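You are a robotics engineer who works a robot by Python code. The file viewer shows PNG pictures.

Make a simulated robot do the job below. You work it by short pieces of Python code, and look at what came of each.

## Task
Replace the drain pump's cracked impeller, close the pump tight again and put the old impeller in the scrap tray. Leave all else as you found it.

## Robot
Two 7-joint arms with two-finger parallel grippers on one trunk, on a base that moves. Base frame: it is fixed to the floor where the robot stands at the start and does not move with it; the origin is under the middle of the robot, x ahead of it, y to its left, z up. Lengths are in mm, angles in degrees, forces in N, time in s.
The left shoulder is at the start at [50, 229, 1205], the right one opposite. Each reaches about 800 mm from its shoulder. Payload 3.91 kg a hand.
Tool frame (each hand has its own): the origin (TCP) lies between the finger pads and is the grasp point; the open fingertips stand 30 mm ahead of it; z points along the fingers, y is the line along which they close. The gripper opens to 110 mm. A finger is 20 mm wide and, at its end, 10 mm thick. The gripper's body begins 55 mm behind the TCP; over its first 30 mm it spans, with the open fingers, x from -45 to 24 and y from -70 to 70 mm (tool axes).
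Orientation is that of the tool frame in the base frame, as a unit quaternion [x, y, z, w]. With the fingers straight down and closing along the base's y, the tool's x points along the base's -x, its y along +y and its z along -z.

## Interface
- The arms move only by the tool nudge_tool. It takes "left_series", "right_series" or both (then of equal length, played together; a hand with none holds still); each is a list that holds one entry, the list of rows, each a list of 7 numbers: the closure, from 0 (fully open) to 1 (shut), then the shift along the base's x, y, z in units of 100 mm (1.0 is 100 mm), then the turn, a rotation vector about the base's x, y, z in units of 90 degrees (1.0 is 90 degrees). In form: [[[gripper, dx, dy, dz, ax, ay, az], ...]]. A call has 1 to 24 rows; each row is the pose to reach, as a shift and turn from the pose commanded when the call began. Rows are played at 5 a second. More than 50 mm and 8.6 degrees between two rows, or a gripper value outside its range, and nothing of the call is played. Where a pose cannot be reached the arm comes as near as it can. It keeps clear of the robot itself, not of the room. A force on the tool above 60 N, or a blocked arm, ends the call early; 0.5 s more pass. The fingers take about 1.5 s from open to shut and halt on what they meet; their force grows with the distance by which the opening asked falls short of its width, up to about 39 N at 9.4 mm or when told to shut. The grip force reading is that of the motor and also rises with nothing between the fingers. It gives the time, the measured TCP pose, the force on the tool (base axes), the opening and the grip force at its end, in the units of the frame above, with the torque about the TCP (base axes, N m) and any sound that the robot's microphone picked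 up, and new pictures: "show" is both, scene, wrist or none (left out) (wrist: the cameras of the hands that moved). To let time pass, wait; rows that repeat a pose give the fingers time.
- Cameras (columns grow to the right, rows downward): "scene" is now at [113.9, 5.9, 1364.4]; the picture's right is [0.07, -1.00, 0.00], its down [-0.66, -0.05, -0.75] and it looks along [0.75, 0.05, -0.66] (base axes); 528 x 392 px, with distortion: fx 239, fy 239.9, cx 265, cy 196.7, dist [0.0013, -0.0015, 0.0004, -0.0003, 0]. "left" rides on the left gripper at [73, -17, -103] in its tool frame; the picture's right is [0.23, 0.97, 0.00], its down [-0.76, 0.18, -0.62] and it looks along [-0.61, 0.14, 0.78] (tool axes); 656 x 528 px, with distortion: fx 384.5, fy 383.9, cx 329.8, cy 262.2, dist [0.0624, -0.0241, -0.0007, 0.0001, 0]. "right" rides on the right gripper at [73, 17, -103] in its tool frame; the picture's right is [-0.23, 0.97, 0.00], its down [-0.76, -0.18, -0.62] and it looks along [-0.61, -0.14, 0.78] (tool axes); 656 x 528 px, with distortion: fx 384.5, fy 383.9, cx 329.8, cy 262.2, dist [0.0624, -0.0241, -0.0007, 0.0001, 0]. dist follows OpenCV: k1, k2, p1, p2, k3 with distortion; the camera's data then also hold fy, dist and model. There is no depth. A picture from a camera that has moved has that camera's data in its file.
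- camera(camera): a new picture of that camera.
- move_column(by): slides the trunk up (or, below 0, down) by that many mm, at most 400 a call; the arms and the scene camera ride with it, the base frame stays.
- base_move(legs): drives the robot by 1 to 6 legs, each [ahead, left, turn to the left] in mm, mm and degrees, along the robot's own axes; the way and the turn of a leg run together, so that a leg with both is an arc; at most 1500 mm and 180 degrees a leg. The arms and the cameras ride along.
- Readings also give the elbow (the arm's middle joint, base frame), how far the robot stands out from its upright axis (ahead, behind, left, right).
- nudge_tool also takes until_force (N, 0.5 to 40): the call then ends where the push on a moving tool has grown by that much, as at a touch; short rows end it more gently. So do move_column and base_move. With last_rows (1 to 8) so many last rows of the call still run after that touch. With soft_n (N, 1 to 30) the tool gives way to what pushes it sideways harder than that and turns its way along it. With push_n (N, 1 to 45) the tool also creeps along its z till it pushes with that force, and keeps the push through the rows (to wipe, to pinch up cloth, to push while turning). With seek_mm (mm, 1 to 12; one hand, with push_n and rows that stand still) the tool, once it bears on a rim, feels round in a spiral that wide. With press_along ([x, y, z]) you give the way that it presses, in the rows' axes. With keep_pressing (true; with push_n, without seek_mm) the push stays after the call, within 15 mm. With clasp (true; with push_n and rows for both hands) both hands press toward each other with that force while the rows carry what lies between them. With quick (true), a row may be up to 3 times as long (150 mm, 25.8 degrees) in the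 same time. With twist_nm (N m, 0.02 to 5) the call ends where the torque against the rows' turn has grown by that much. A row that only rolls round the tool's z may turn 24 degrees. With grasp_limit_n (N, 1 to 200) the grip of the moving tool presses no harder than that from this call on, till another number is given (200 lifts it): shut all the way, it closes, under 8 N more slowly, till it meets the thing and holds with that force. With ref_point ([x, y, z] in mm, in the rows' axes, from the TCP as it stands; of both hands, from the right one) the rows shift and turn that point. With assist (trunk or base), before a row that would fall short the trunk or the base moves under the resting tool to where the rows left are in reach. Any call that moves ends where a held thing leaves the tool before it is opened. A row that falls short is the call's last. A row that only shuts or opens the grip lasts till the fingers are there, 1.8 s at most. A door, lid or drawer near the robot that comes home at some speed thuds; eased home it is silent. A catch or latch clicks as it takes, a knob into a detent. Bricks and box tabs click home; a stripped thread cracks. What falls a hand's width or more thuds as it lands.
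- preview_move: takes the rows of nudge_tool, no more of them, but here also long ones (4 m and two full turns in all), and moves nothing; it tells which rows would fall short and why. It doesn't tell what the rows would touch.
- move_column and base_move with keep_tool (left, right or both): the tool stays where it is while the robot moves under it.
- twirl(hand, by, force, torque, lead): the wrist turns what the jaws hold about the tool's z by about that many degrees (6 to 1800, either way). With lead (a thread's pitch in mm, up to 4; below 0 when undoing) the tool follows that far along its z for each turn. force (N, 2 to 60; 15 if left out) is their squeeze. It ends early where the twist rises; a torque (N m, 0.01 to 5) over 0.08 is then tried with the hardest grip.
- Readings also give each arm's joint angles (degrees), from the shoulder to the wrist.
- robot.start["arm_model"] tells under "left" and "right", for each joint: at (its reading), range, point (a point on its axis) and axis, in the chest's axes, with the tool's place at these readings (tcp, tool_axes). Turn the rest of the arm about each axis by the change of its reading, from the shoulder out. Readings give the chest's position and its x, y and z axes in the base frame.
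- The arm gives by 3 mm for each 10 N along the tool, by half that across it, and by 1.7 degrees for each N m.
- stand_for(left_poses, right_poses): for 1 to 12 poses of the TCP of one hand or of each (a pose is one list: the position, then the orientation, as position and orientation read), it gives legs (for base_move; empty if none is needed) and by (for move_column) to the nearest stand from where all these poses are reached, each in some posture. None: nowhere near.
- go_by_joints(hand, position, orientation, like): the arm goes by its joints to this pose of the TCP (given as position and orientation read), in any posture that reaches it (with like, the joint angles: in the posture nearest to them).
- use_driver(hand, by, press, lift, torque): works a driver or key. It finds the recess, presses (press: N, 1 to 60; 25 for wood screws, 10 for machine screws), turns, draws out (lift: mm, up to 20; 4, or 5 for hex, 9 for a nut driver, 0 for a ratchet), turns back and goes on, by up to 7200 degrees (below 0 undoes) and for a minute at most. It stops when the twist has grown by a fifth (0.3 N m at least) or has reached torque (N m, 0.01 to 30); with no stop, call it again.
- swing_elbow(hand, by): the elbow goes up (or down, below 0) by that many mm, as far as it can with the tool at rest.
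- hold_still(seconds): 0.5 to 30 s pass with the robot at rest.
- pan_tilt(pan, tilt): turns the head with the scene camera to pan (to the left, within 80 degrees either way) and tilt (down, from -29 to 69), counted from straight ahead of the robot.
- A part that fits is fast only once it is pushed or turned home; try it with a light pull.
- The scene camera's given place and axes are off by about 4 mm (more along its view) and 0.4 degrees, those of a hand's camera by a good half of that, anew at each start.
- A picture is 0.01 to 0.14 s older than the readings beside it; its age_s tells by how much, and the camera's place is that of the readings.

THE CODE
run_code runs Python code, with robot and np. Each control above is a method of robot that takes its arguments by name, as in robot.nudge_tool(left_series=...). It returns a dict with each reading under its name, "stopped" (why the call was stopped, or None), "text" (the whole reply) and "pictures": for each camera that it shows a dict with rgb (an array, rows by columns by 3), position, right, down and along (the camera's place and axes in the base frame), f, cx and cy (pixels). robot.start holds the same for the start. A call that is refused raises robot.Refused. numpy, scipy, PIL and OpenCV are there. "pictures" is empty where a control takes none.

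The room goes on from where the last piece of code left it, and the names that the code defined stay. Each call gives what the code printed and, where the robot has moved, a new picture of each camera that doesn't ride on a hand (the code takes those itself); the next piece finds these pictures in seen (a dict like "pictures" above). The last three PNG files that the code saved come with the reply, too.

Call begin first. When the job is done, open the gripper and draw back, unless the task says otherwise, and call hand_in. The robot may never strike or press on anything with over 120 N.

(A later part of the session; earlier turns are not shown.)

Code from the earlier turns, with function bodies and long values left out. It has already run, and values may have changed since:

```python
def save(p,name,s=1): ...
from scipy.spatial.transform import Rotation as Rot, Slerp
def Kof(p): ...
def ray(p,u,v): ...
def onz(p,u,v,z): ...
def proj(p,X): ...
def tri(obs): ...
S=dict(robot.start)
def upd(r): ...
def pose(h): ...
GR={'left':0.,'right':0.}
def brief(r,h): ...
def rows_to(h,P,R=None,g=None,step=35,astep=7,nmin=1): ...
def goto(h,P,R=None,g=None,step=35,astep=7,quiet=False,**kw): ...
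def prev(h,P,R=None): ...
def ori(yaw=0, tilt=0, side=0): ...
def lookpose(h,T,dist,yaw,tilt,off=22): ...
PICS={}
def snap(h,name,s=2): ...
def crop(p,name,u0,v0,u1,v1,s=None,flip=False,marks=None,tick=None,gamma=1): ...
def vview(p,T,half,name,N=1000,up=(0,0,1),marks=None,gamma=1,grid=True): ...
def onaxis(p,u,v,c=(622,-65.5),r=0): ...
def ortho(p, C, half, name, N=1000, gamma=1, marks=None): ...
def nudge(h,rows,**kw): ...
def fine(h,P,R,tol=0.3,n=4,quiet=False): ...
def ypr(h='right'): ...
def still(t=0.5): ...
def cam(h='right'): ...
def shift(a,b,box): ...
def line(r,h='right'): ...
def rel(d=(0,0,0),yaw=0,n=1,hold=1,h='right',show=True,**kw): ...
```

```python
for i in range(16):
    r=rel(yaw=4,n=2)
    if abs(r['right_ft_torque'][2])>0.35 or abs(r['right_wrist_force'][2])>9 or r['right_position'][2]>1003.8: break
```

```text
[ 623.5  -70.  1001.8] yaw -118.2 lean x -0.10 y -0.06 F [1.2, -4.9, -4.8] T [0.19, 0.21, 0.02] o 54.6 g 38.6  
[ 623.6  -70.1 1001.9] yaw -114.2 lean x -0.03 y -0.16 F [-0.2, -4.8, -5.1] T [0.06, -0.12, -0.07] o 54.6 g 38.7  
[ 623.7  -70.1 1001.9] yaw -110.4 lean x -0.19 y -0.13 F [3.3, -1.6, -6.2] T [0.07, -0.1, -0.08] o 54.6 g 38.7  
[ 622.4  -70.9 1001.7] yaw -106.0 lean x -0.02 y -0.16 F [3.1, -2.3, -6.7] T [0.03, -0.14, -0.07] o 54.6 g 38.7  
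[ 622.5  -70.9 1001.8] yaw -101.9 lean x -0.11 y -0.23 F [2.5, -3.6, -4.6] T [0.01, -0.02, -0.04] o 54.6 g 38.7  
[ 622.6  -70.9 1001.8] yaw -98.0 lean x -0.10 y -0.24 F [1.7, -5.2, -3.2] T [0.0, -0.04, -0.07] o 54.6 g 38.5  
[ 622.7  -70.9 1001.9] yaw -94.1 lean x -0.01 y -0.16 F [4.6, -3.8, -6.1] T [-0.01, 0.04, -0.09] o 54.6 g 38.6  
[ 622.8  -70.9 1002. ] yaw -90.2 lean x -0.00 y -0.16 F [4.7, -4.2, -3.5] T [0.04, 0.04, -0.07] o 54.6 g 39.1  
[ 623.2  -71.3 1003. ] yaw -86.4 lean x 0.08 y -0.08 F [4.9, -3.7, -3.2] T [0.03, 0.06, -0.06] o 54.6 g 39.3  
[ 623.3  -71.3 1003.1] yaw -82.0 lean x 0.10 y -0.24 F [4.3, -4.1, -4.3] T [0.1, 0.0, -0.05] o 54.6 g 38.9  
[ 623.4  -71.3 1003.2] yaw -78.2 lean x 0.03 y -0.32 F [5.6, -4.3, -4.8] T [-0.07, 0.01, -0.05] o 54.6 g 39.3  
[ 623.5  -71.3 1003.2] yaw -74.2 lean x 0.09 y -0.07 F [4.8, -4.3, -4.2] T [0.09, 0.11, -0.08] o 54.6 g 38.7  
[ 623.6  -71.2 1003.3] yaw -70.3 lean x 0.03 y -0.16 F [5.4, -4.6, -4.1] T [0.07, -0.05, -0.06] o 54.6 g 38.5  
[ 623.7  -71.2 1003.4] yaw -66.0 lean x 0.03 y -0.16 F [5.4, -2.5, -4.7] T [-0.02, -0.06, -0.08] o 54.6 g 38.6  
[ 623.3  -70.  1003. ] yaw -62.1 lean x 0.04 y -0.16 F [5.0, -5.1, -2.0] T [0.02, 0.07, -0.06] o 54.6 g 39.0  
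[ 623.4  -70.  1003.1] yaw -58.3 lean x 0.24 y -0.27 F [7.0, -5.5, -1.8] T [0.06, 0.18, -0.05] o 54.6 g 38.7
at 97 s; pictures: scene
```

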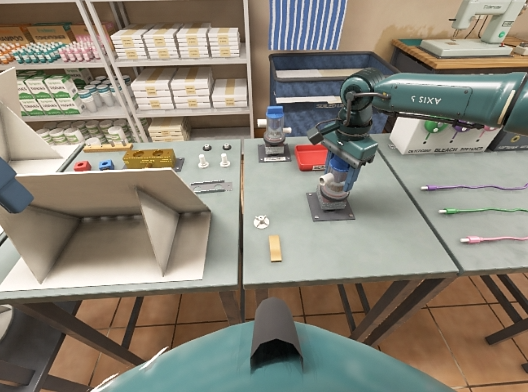

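```python
def yawof(h='right'):
    y=pose(h)[1].apply([0,1,0]); return np.degrees(np.arctan2(-y[0],y[1]))
def turn_follow(total,step,fz,tmax=0.35,zjump=1.6,lead=0.018,kxy=0.15,kz=0.25):
    n=int(round(abs(total/step))); st=total/n
    for i in range(n):
        F=np.array(S['right_wrist_force']); z0=pose('right')[0][2]
        d=np.array([kxy*F[0],kxy*F[1],np.clip(kz*(F[2]-fz),-1,1)+lead*st])
        r=rel(d=d,yaw=st,n=2)
        if r['stopped'] or abs(r['right_ft_torque'][2])>tmax or np.abs(r['right_wrist_force']).max()>18 or abs(r['right_position'][2]-z0)>zjump: print('break'); return False
    return True
turn_follow(62,5,-4)
```

```text
[ 623.5  -69.9 1003.2] yaw -53.2 lean x 0.05 y -0.15 F [5.8, -3.1, -4.2] T [0.02, 0.07, -0.05] o 54.6 g 38.7  
[ 623.7  -69.8 1003.3] yaw -47.8 lean x 0.06 y -0.15 F [2.5, -0.6, -4.3] T [-0.01, -0.02, -0.04] o 54.6 g 38.5  
[ 623.8  -69.7 1003.4] yaw -42.6 lean x 0.21 y -0.08 F [1.2, -0.6, -4.6] T [0.04, -0.02, -0.05] o 54.6 g 39.1  
[ 623.   -70.5 1001.8] yaw -37.4 lean x 0.22 y -0.07 F [-0.6, 0.5, -5.7] T [0.02, 0.0, -0.02] o 54.6 g 38.7  
break
at 99 s; pictures: scene
```

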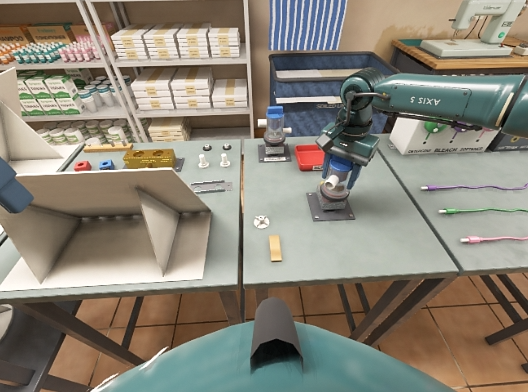

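```python
turn_follow(41,5,-4,zjump=2.6); print(S['right_joint angles']); p=snap('right','r11',1.5)
```

```text
[ 623.1  -70.3 1001.8] yaw -32.4 lean x 0.22 y -0.06 F [-1.5, 0.5, -3.1] T [0.0, 0.03, -0.05] o 54.6 g 38.4  
[ 623.1  -70.2 1001.9] yaw -27.1 lean x 0.20 y -0.17 F [3.1, 0.8, -3.3] T [-0.04, 0.01, -0.05] o 54.6 g 38.2  
[ 623.2  -70.1 1002. ] yaw -21.9 lean x 0.34 y -0.07 F [0.6, 1.2, -4.6] T [0.03, -0.05, 0.0] o 54.6 g 39.1  
[ 623.2  -70.  1002.1] yaw -16.8 lean x 0.11 y -0.02 F [-0.8, 2.8, -4.4] T [-0.05, -0.03, -0.05] o 54.6 g 38.8  
[ 624.7  -69.2 1003.6] yaw -11.5 lean x 0.23 y -0.02 F [-0.8, 2.5, -3.9] T [0.01, 0.0, -0.07] o 54.6 g 38.9  
[ 624.7  -69.1 1003.7] yaw -6.7 lean x 0.23 y -0.01 F [2.1, 1.0, -1.9] T [-0.01, 0.02, -0.03] o 54.6 g 39.4  
[ 624.7  -68.9 1003.8] yaw -1.5 lean x 0.11 y -0.00 F [-0.7, 0.1, -5.4] T [0.01, -0.03, -0.06] o 54.6 g 38.2  
[ 624.7  -68.8 1003.8] yaw 3.6 lean x 0.23 y 0.01 F [-1.3, 1.0, -4.5] T [-0.03, -0.06, 0.0] o 54.6 g 39.6  
[98.6, 29.8, -105.3, 76.9, -80.3, 80.9, -138.2]
at 105 s; pictures: scene, r11.png
```

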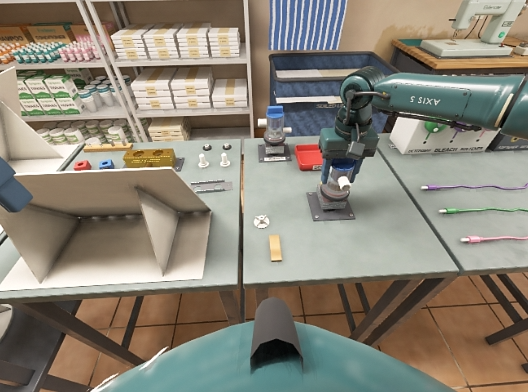

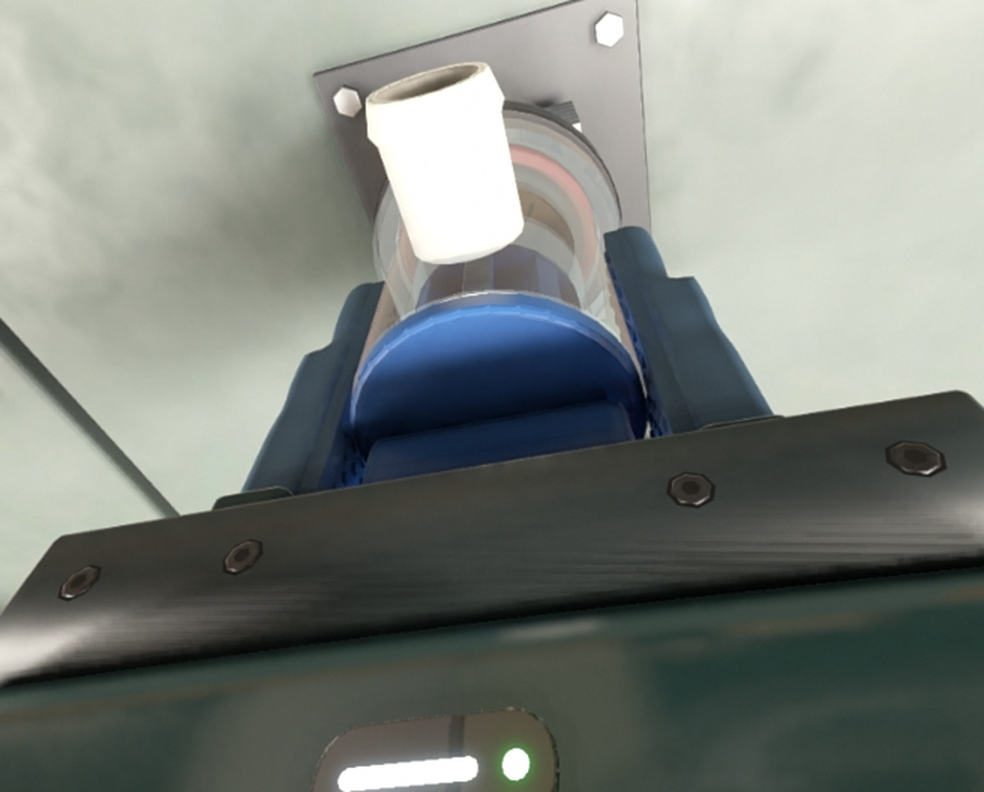

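```python
def setgrip(g,n=1,h='right',show=True,**kw):
    GR[h]=g; r=nudge(h,[[g,0,0,0,0,0,0]]*n,**kw)
    if show: line(r,h)
    return r
def regrip(yaw,dxy=(0,0),dz=0):
    F=S['right_wrist_force']; rel(d=(0,0,0.4*F[2]))
    setgrip(0.25)
    rel(d=(0,0,60),n=3,hold=0)
    rel(d=(dxy[0],dxy[1],0),yaw=yaw,n=int(np.ceil(abs(yaw)/8.2)),hold=0)
    r=rel(d=(0,0,-60+dz),n=6,until_force=6)
    if r['stopped']: return r
    setgrip(0.42); return setgrip(1,4)
TOT=180
regrip(-180,(-1,0)); p=snap('right','r12',1.5)
```

```text
[ 625.1  -68.8 1003.8] yaw 3.6 lean x 0.23 y 0.01 F [0.7, -0.2, 2.1] T [-0.06, -0.03, -0.01] o 54.6 g 38.8  
[ 624.7  -68.6 1002.5] yaw 3.6 lean x 0.23 y 0.01 F [-0.9, -0.3, 0.0] T [0.01, 0.0, -0.03] o 82.4 g 0.0  
[ 624.5  -68.9 1063.1] yaw 3.6 lean x 0.23 y 0.01 F [0.5, 0.6, -0.2] T [-0.02, 0.0, 0.0] o 82.4 g 0.1  
[ 623.4  -69.4 1063.5] yaw -176.3 lean x -0.24 y 0.22 F [0.3, -0.2, 0.5] T [-0.04, 0.03, -0.02] o 82.4 g 0.0  
[ 623.   -70.4 1002.7] yaw -176.0 lean x -0.23 y 0.11 F [0.1, 0.2, 0.1] T [-0.01, 0.03, 0.0] o 82.4 g 0.0  
[ 623.   -70.3 1002.7] yaw -176.0 lean x -0.23 y 0.11 F [-0.3, -0.7, 0.8] T [0.0, 0.02, 0.05] o 63.6 g 0.0  
[ 622.9  -70.2 1002.7] yaw -176.0 lean x -0.23 y 0.11 F [-0.2, -0.1, 0.2] T [0.0, 0.02, -0.01] o 54.7 g 38.8
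at 117 s; pictures: scene, r12.png
```

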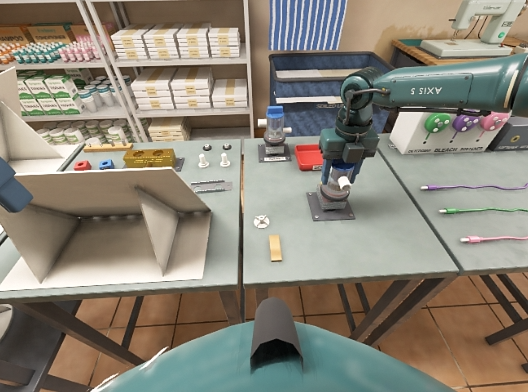

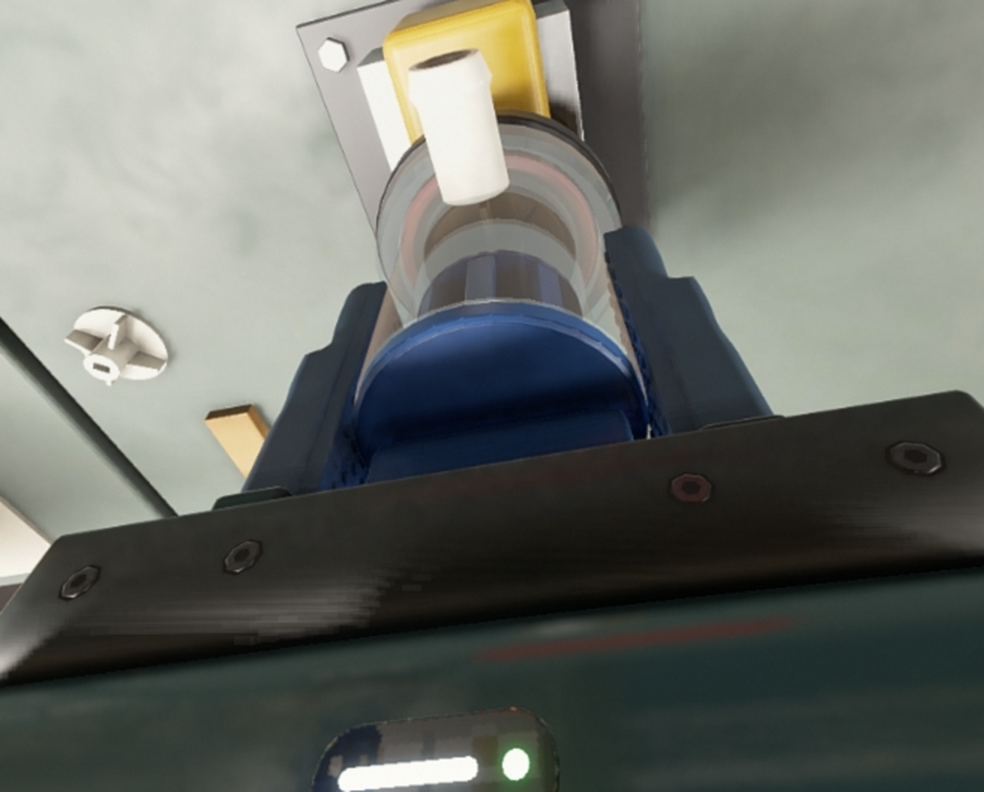

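```python
rel(d=(0,0,1.8))
def turn_follow(total,step,fz,tmax=0.35,zmax=1e9,zmin=-1e9,lead=0.015,kxy=0.15,kz=0.25):
    global TOT
    n=int(round(abs(total/step))); st=total/n
    for i in range(n):
        F=np.array(S['right_wrist_force'])
        d=np.array([kxy*F[0],kxy*F[1],np.clip(kz*(F[2]-fz),-1,1)+lead*st])
        TOT+=st; print('%.0f'%TOT,end=' ')
        r=rel(d=d,yaw=st,n=2)
        if r['stopped'] or abs(r['right_ft_torque'][2])>tmax or np.abs(r['right_wrist_force']).max()>20 or not zmin<r['right_position'][2]<zmax or 'sound' in r['text']: print('break'); return False
    return True
turn_follow(180,7.5,-4,zmax=1008.5)
```

```text
[ 623.6  -69.  1005. ] yaw -176.0 lean x -0.23 y 0.11 F [0.1, 0.1, -1.8] T [-0.02, -0.01, 0.02] o 54.7 g 38.6  
188 [ 623.8  -68.6 1006.2] yaw -168.5 lean x -0.24 y 0.09 F [-0.2, -0.1, -1.2] T [0.02, 0.0, -0.02] o 54.7 g 39.0  
195 [ 623.7  -68.  1005. ] yaw -161.5 lean x -0.36 y 0.06 F [-0.1, -1.1, -0.8] T [0.0, 0.0, 0.02] o 54.7 g 38.8  
202 [ 623.6  -70.1 1007.5] yaw -153.9 lean x -0.36 y 0.03 F [-0.1, 0.1, -1.8] T [0.0, 0.03, 0.0] o 54.7 g 38.8  
210 [ 623.7  -70.2 1007.8] yaw -146.4 lean x -0.22 y -0.07 F [-0.4, 0.4, -1.9] T [0.01, -0.02, -0.03] o 54.7 g 39.0  
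218 [ 624.   -69.3 1008.5] yaw -138.8 lean x -0.51 y 0.05 F [0.8, 0.1, -1.3] T [-0.02, -0.01, -0.03] o 54.7 g 38.7  
break
at 121 s; pictures: scene
```

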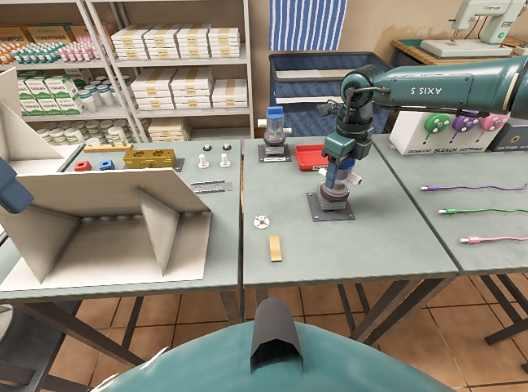

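```python
rel(d=(0,0,8),n=4,until_force=5)
rel(d=(0,0,30),n=6,until_force=5)
p=snap('right','r13',1.5)
```

```text
[ 623.9  -68.7 1016.3] yaw -138.9 lean x -0.51 y 0.05 F [-0.4, 0.5, -1.5] T [0.01, 0.0, 0.02] o 54.7 g 39.0  
[ 624.5  -70.2 1046.4] yaw -138.9 lean x -0.51 y 0.05 F [0.5, 0.3, -0.8] T [0.0, -0.01, 0.0] o 54.7 g 38.6
at 124 s; pictures: scene, r13.png
```

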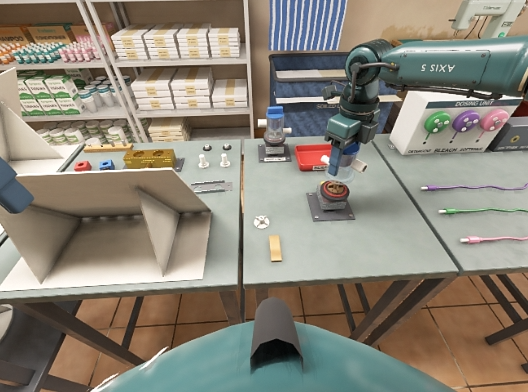

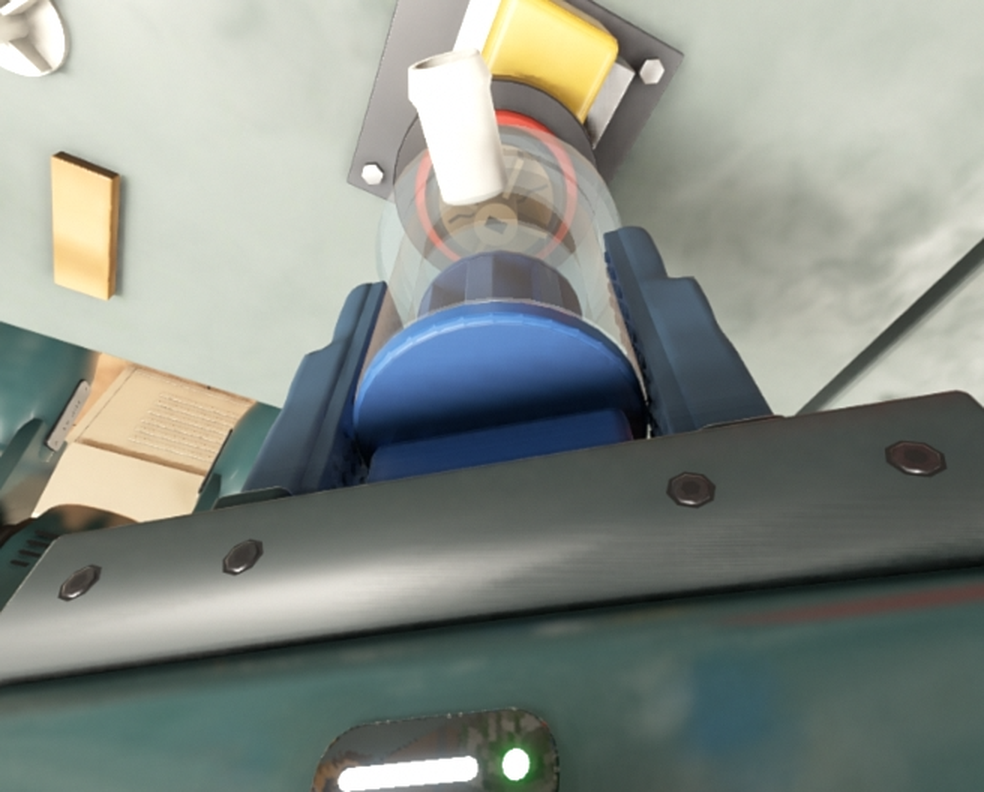

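```python
rel(d=(0,0,15),n=2,hold=0)
goto('right',[570,-215,1061],ori(-176.4),step=25)
goto('right',[570,-215,945],ori(-176.4),step=20)
r=rel(d=(0,0,-22),n=11,until_force=4)
p=snap('right','r14',1.5)
```

```text
[ 623.1  -70.5 1062. ] yaw -138.9 lean x -0.51 y 0.05 F [-0.6, -0.2, -0.7] T [0.01, -0.01, 0.01] o 54.7 g 38.7  
right pos [ 571.1 -214.4 1061.3] q [1.0, 0.031, 0.001, 0.006] F [0.0, 0.1, -1.3] T [0.04, -0.01, 0.01] open 54.7 gf 38.9 J [118.8, 51.3, -122.0, 91.1, -73.1, 81.5, 29.7] stopped None t 126.7
   > right joints allow a turn about the tool's z of: [140.0, -200.0]
right pos [ 568.7 -213.6  943.9] q [0.999, 0.032, 0.0, -0.003] F [0.2, 0.4, -1.0] T [-0.02, 0.0, 0.01] open 54.7 gf 38.3 J [104.5, 51.1, -123.1, 90.7, -80.3, 68.2, 31.3] stopped None t 128.3
   > right joints allow a turn about the tool's z of: [140.0, -200.0]
[ 569.7 -213.5  931.6] yaw -176.3 lean x -0.12 y 0.23 F [0.0, 0.4, 0.0] T [-0.04, -0.02, 0.01] o 54.7 g 38.5 stopped in row 9 (right hand): the force on the tool changed by as much as was asked; the commanded pose now lies on the row's line, as far along as the tool got ["stopped in row 9 (right hand): the force on the tool changed by as much as was asked; the commanded pose now lies on the row's line, as far along as the tool got"]
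at 130 s; pictures: scene, r14.png
```

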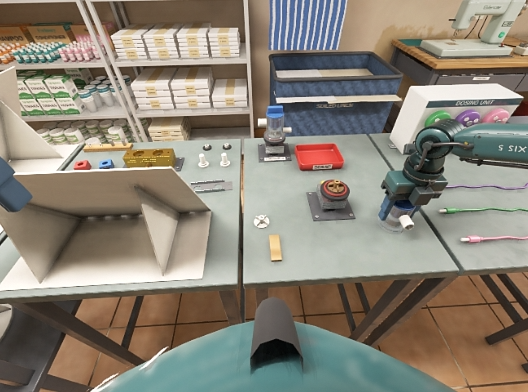

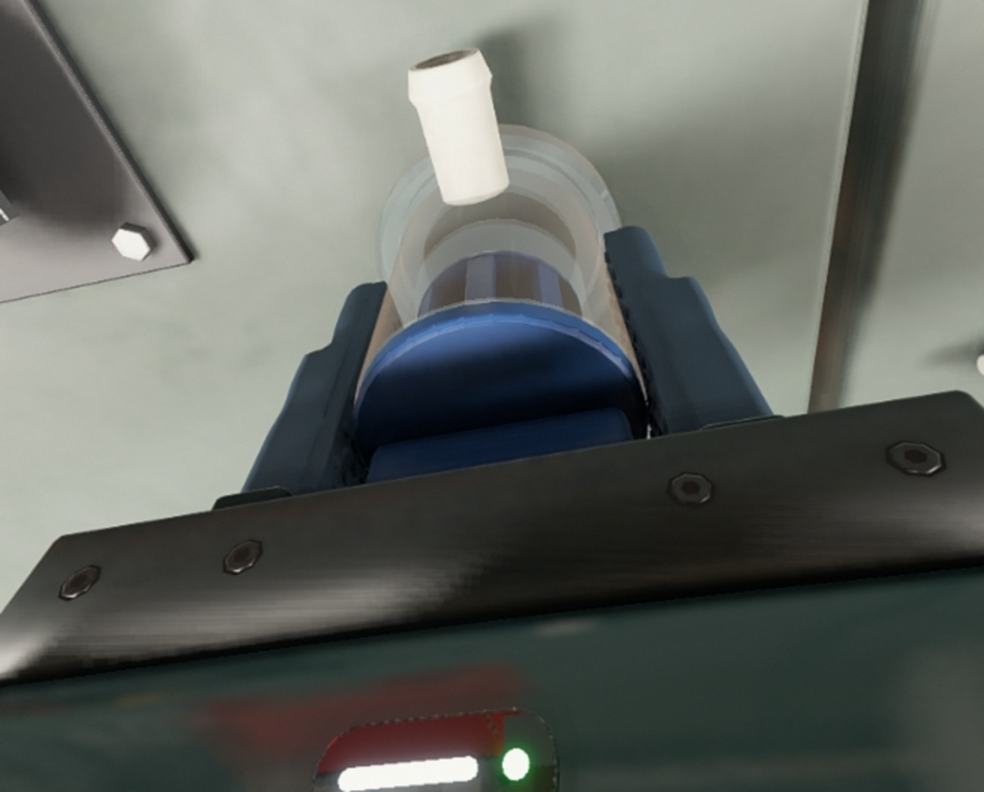

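```python
setgrip(0.25); HOUS=pose('right')[0].copy()
rel(d=(0,0,120),n=5,hold=0)
GR['right']=0
AX=np.array([623.,-69.])
for i,yaw in enumerate([-176.4,-86.4,3.6]):
    if i==0: goto('right',[*AX,1050],ori(yaw,0),quiet=True)
    goto('right',[*AX,1020],ori(yaw,0),quiet=True); still(); line(S)
    p=cam(); PICS['u%d'%i]=p
    ortho(p,[623,-69,970],40,'ou%d'%i,N=900)
```

```text
[ 568.1 -214.3  932.4] yaw -176.3 lean x -0.12 y 0.23 F [0.4, 0.4, 0.0] T [0.0, -0.04, -0.01] o 82.4 g 0.0  
[ 568.7 -215.8 1053.6] yaw -176.3 lean x -0.13 y 0.34 F [-0.1, -0.2, 0.9] T [-0.01, -0.03, 0.0] o 82.4 g 0.1  
[ 624.3  -66.8 1019.5] yaw -176.3 lean x 0.23 y 0.12 F [-0.9, 0.3, 0.7] T [0.01, -0.01, 0.02] o 110.1 g 0.1  
[ 624.1  -71.1 1020.6] yaw -86.4 lean x 0.16 y 0.01 F [-0.5, -0.4, 0.1] T [-0.01, 0.03, 0.0] o 110.1 g 0.1  
[ 622.4  -69.6 1020. ] yaw 3.7 lean x 0.23 y -0.11 F [-0.1, 0.6, -0.9] T [-0.01, -0.03, 0.04] o 110.1 g 0.0
at 142 s; pictures: scene, ou0.png, ou1.png, ou2.png
```

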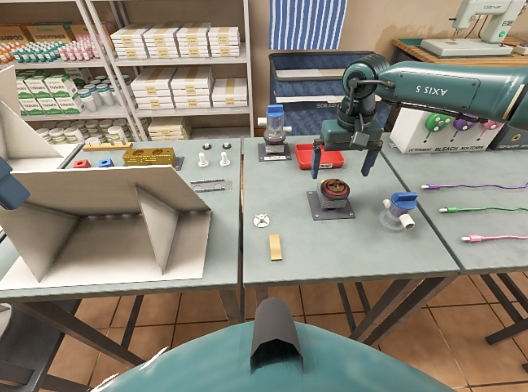

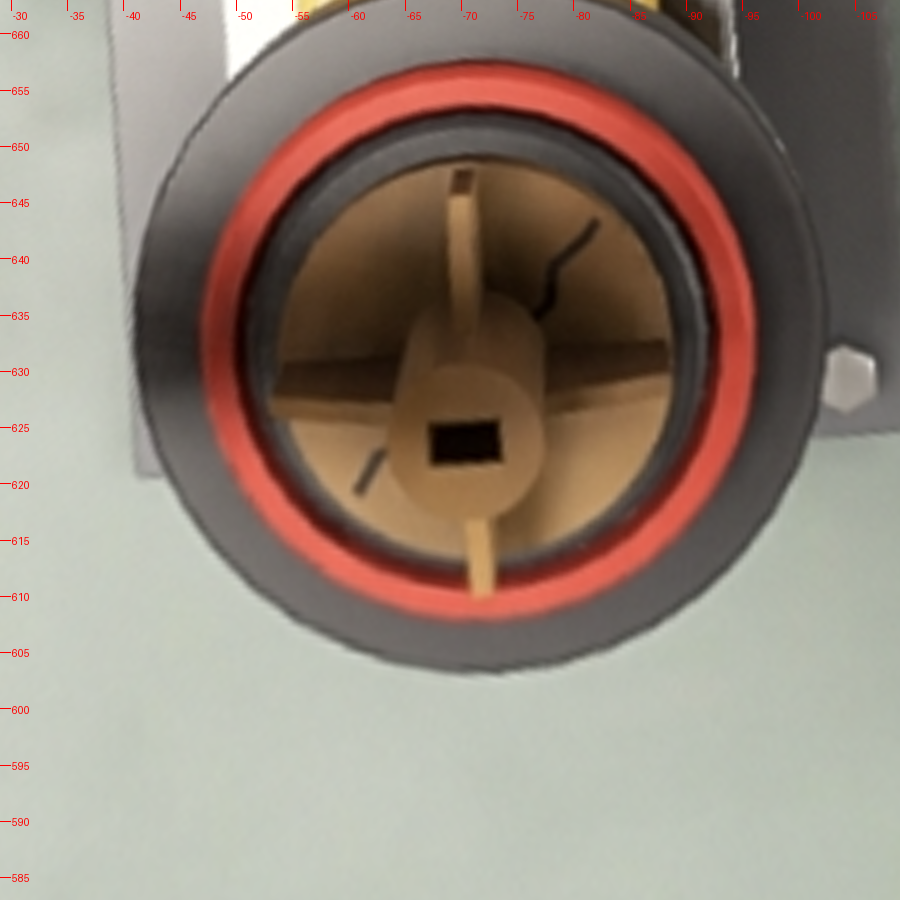

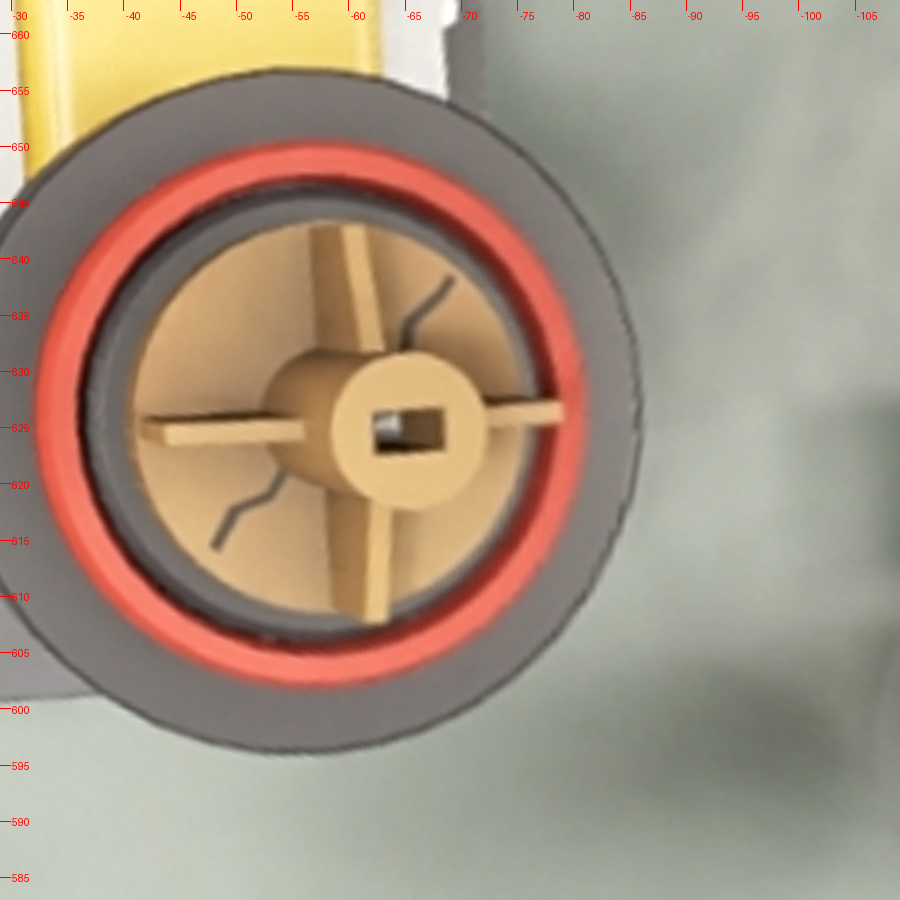

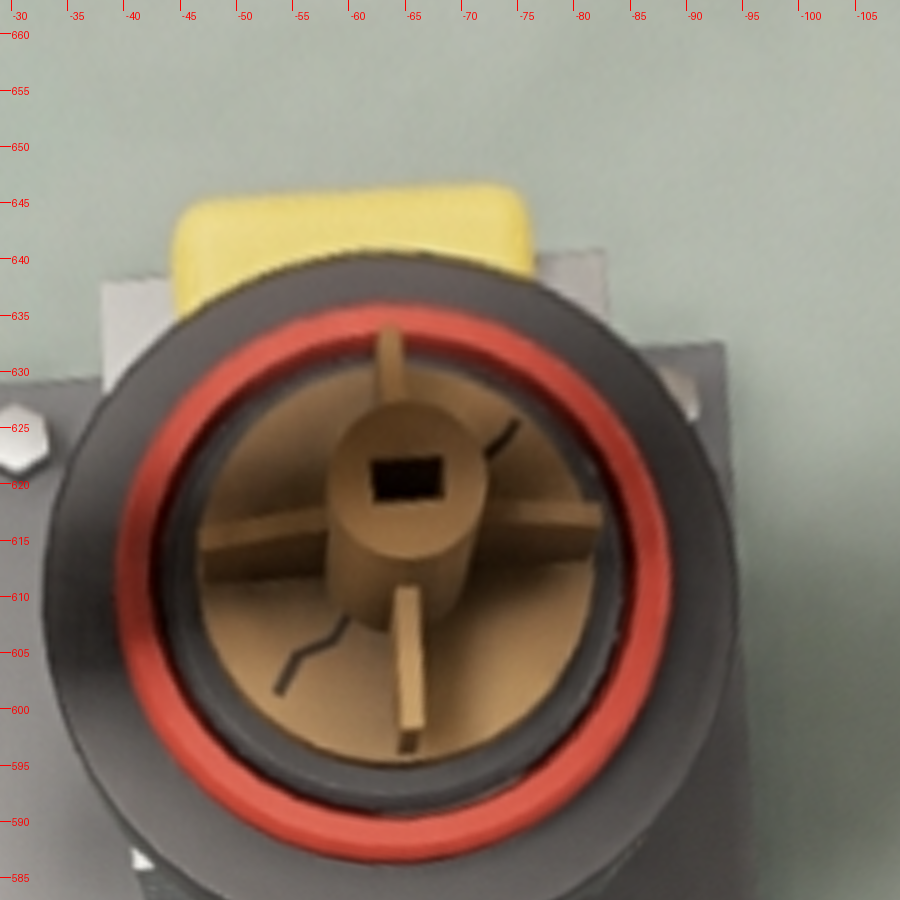

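```python
P,R=lookpose('right',[622.3,-67.8,958],185,3.6,58,off=20); print(P); 
goto('right',[590,-67,1040],ori(3.6,25),quiet=True); prev('right',P,R)
goto('right',P,R); still(); p=cam(); PICS['side_old']=p; PO_side=(P,R); q=vview(p,[622.3,-67.8,958],40,'v7')
```

```text
[ 568.2  -71.6 1003.6]
every row is in reach
right pos [ 566.1  -69.8 1003.1] q [-0.027, 0.876, 0.014, 0.482] F [0.5, -0.4, -0.4] T [-0.01, -0.05, -0.01] open 110.1 gf 0.0 J [98.6, 49.0, -119.5, 128.9, -162.9, 68.1, -78.1] stopped None t 145.1
   > right joints allow a turn about the tool's z of: [260.0, -110.0]
at 146 s; pictures: scene, v7.png
```

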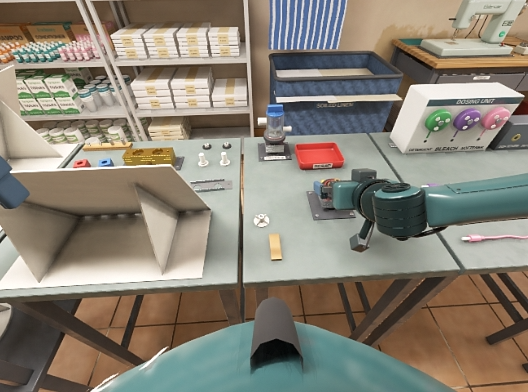

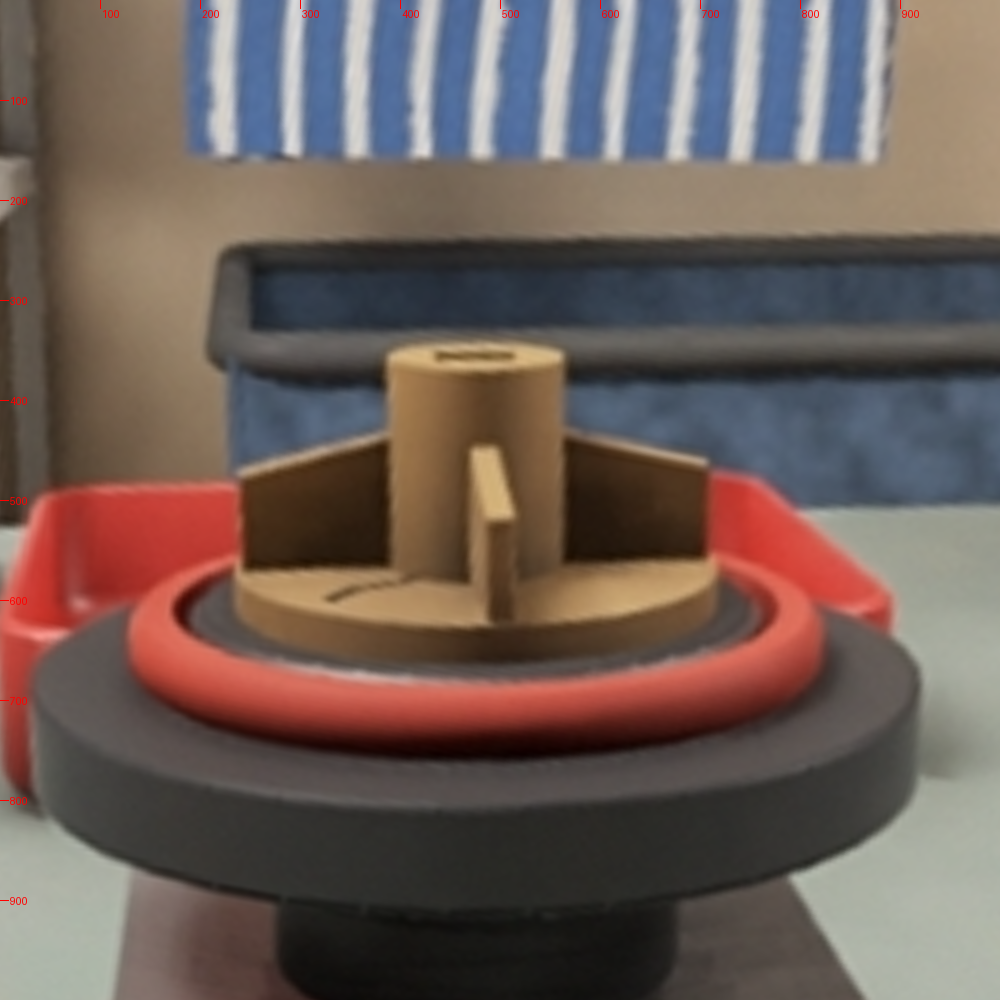

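```python
goto('right',[590,-67,1050],ori(3.6,25),quiet=True)
AXT=np.array([623.1,-69.4])
goto('right',[*AXT,1035],ori(-41.4),g=0.8,quiet=True); still(); line(S)
def settle(P,R=None,h='right',n=3,amp=0):
    # average several readings along a vertical approach and correct the mean error once
    pass
rs=[]
for k in range(4):
    rel(d=(0,0,-5),show=False); rs.append(pose('right')[0]+[0,0,5*(k-3)])
print(np.array(rs)); m=np.mean(rs,0); print(m)
a=(ori(-41.4)*pose('right')[1].inv()).as_rotvec(degrees=True); print(a)
r=nudge('right',[[GR['right'],(AXT[0]-m[0])/100,(AXT[1]-m[1])/100,-0.05,*(a/90)]]*2); line(r)
p=snap('right','r15')
```

```text
[ 623.4  -68.6 1035.5] yaw -41.2 lean x -0.48 y -0.31 F [-0.3, 0.3, -0.5] T [0.01, 0.01, 0.01] o 21.4 g 0.0  
[[ 623.   -68.8 1016.6]
 [ 623.7  -70.  1015.3]
 [ 622.6  -70.8 1015.1]
 [ 623.4  -69.5 1014.9]]
[ 623.2  -69.8 1015.5]
[ 0.4 -0.6 -0.2]
[ 623.5  -69.1 1011. ] yaw -41.2 lean x -0.03 y 0.25 F [-0.4, -0.7, 0.0] T [0.01, -0.04, -0.02] o 21.4 g 0.1
at 152 s; pictures: scene, r15.png
```

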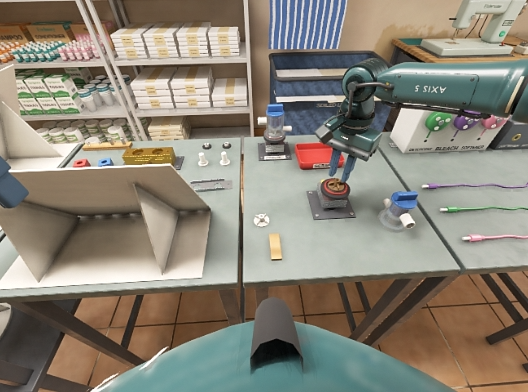

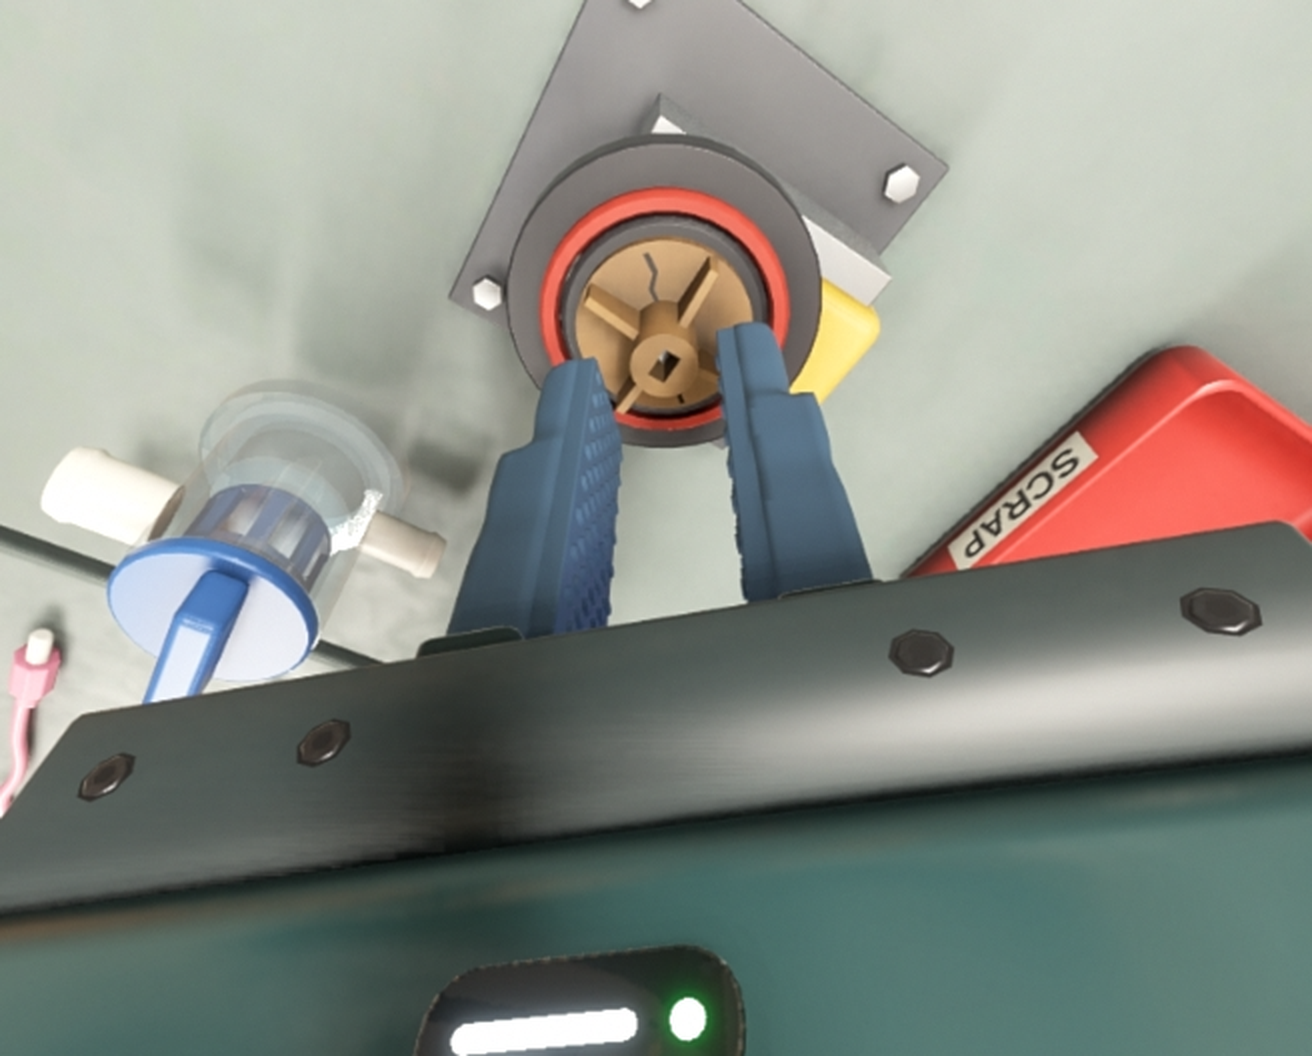

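```python
rel(d=(0,0,-12),n=4); setgrip(0.835,2)
r=rel(d=(0,0,-8),n=12,until_force=2.5)
p=cam(); PICS['old_touch']=p; crop(p,'a.png',240,80,430,270)
```

```text
[623.7 -69.1 998.9] yaw -41.2 lean x -0.13 y 0.30 F [0.2, 0.3, -0.3] T [-0.02, 0.02, 0.01] o 21.4 g 0.0  
[623.8 -70.4 998.1] yaw -41.7 lean x 0.34 y 0.24 F [-0.7, 0.1, 0.1] T [-0.01, 0.01, 0.04] o 18.4 g 0.1  
[621.9 -69.6 996. ] yaw -41.7 lean x 0.34 y 0.24 F [0.7, -0.4, 0.3] T [0.02, -0.03, -0.01] o 18.4 g 0.2 stopped in row 9 (right hand): the force on the tool changed by as much as was asked; the commanded pose now lies on the row's line, as far along as the tool got ["stopped in row 9 (right hand): the force on the tool changed by as much as was asked; the commanded pose now lies on the row's line, as far along as the tool got"]
at 156 s; pictures: scene, a.png
```

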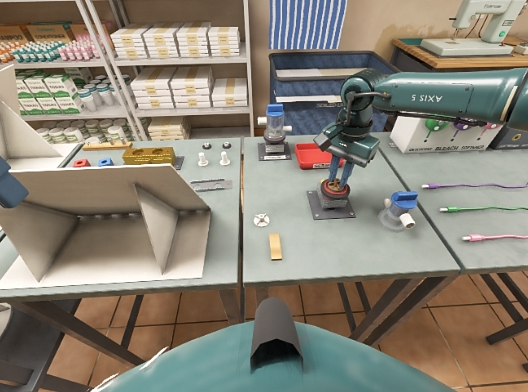

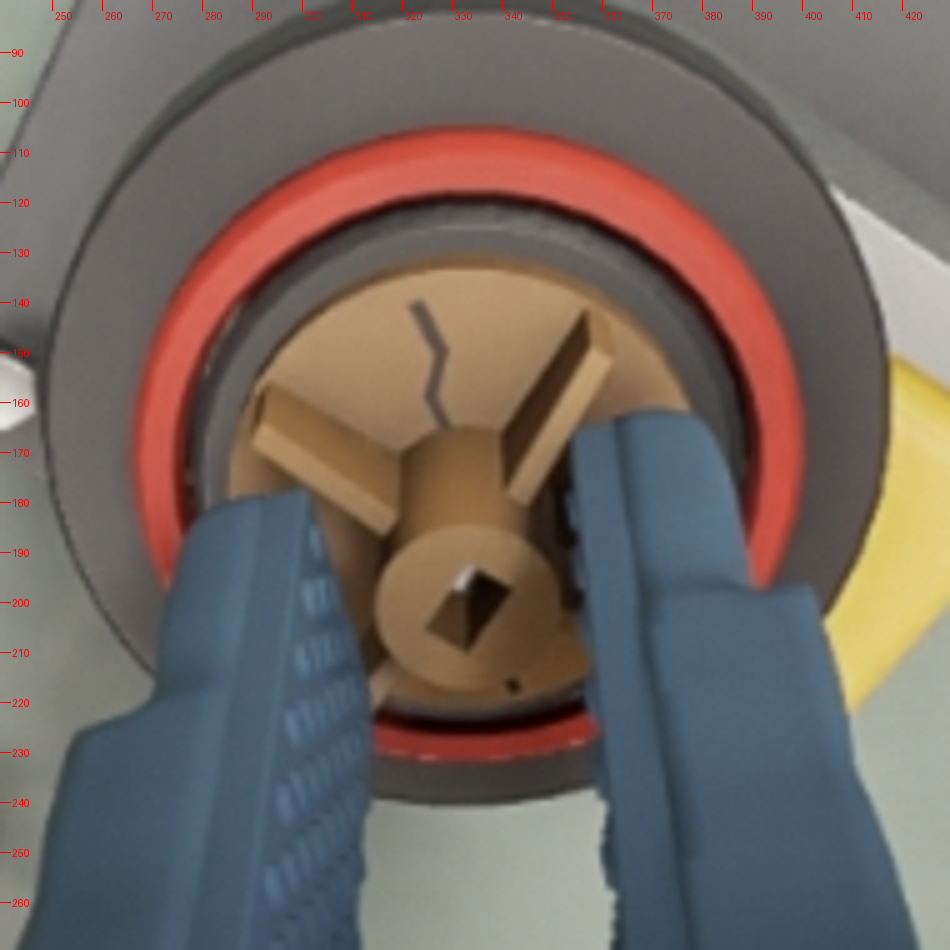

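```python
def toolcam(p):
    # nominal camera in the tool frame
    q=dict(p); Rc=Rot.from_quat([0.002,1,0,0.001]); 
    q['position']=np.array([73,17,-103.]); 
    for k in('right','down','along'): q[k]=TC[k]
    return q
ps_=[PICS[k] for k in('t0','t1','t2','u0','u1','u2','side_old','old_touch')]
TC={k:np.mean([p['tcp'][1].inv().apply(p[k]) for p in ps_],0) for k in('right','down','along')}
U,_,Vt=np.linalg.svd(np.array([TC['right'],TC['down'],TC['along']])); M=U@Vt; TC=dict(right=M[0],down=M[1],along=M[2])
with np.printoptions(precision=4): print(TC, np.mean([p['tcp'][1].inv().apply(p['position']-p['tcp'][0]) for p in ps_],0))
q=toolcam(PICS['old_touch'])
for z in (22,24,26,28): print(z,onz(q,333.2,200.7,z), np.linalg.norm(onz(q,314.5,200.7,z)-onz(q,351.7,200.7,z)))
for i in range(5):
    r=rel(d=(0,0,-.8),hold=3); print(r['right_mean force'])
    if r['right_mean force'][2]>1.5: break
```

```text
{'right': array([-0.2267,  0.974 ,  0.0006]), 'down': array([-0.7618, -0.177 , -0.6232]), 'along': array([-0.6068, -0.1417,  0.7821])} [  73.964    17.6454 -102.1721]
22 [ 4.   2.1 22. ] 13.689048111533412
24 [ 2.9  1.9 24. ] 13.908072881317946
26 [ 1.7  1.7 26. ] 14.127097651102485
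28 [ 0.6  1.4 28. ] 14.34612242088702
[621.9 -69.6 995.9] yaw -41.7 lean x 0.34 y 0.24 F [0.7, 0.6, 2.2] T [0.0, -0.03, -0.02] o 18.4 g 0.1  
[0.02, -0.45, 2.27]
at 157 s; pictures: scene
```

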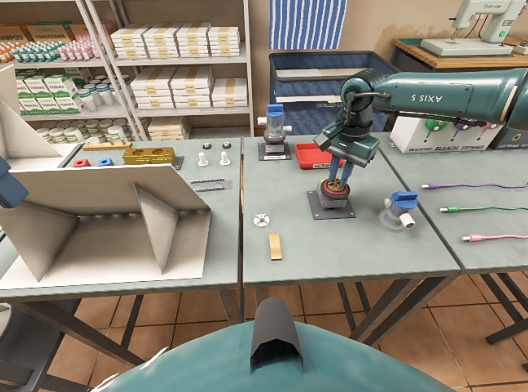

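```python
rel(d=(0,0,.9)); r=setgrip(1,5); print(r['right_mean force'])
p=cam(); PICS['old_grip']=p; crop(p,'a.png',240,80,430,270); OLDPOSE=pose('right')
for i in range(12):
    r=rel(d=(0,0,1.0),hold=1)
    if r['stopped'] or r['right_wrist_force'][2]<-22 or r['right_position'][2]>1002: break
p=cam(); crop(p,'b.png',240,80,430,270)
```

```text
[621.9 -69.6 995.9] yaw -41.6 lean x 0.30 y 0.13 F [-0.3, -0.1, 0.4] T [-0.05, 0.04, 0.01] o 18.4 g 0.0  
[622.3 -70.9 996.8] yaw -41.6 lean x 0.30 y 0.13 F [1.3, 1.3, 2.3] T [-0.01, -0.03, -0.03] o 12.4 g 38.5  
[0.67, 0.33, 2.03]
[622.3 -71.3 996.8] yaw -41.6 lean x 0.34 y 0.24 F [0.3, 1.2, 0.4] T [0.03, -0.02, -0.01] o 12.4 g 38.9  
[622.1 -71.4 997.1] yaw -41.6 lean x 0.48 y 0.31 F [2.0, 0.9, -0.2] T [-0.02, -0.06, -0.03] o 12.4 g 39.0  
[623.  -70.  996.9] yaw -41.6 lean x 0.34 y 0.24 F [0.4, 1.3, 0.0] T [0.04, -0.01, 0.01] o 12.4 g 38.2  
[622.  -70.6 997.8] yaw -41.6 lean x 0.44 y 0.20 F [3.1, 0.9, -1.5] T [-0.01, -0.1, -0.01] o 12.4 g 39.2  
[ 622.4  -69.2 1000.1] yaw -41.6 lean x 0.30 y 0.13 F [0.8, 0.1, -0.8] T [0.02, -0.05, -0.02] o 12.4 g 38.8  
[ 622.3  -70.7 1000.8] yaw -41.6 lean x 0.30 y 0.13 F [0.3, 0.3, 0.1] T [0.02, -0.02, -0.01] o 12.4 g 38.5  
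[ 623.3  -69.4 1002.4] yaw -41.6 lean x 0.30 y 0.13 F [0.4, 0.1, 0.6] T [-0.03, 0.0, -0.01] o 12.4 g 38.6
at 163 s; pictures: scene, a.png, b.png
```

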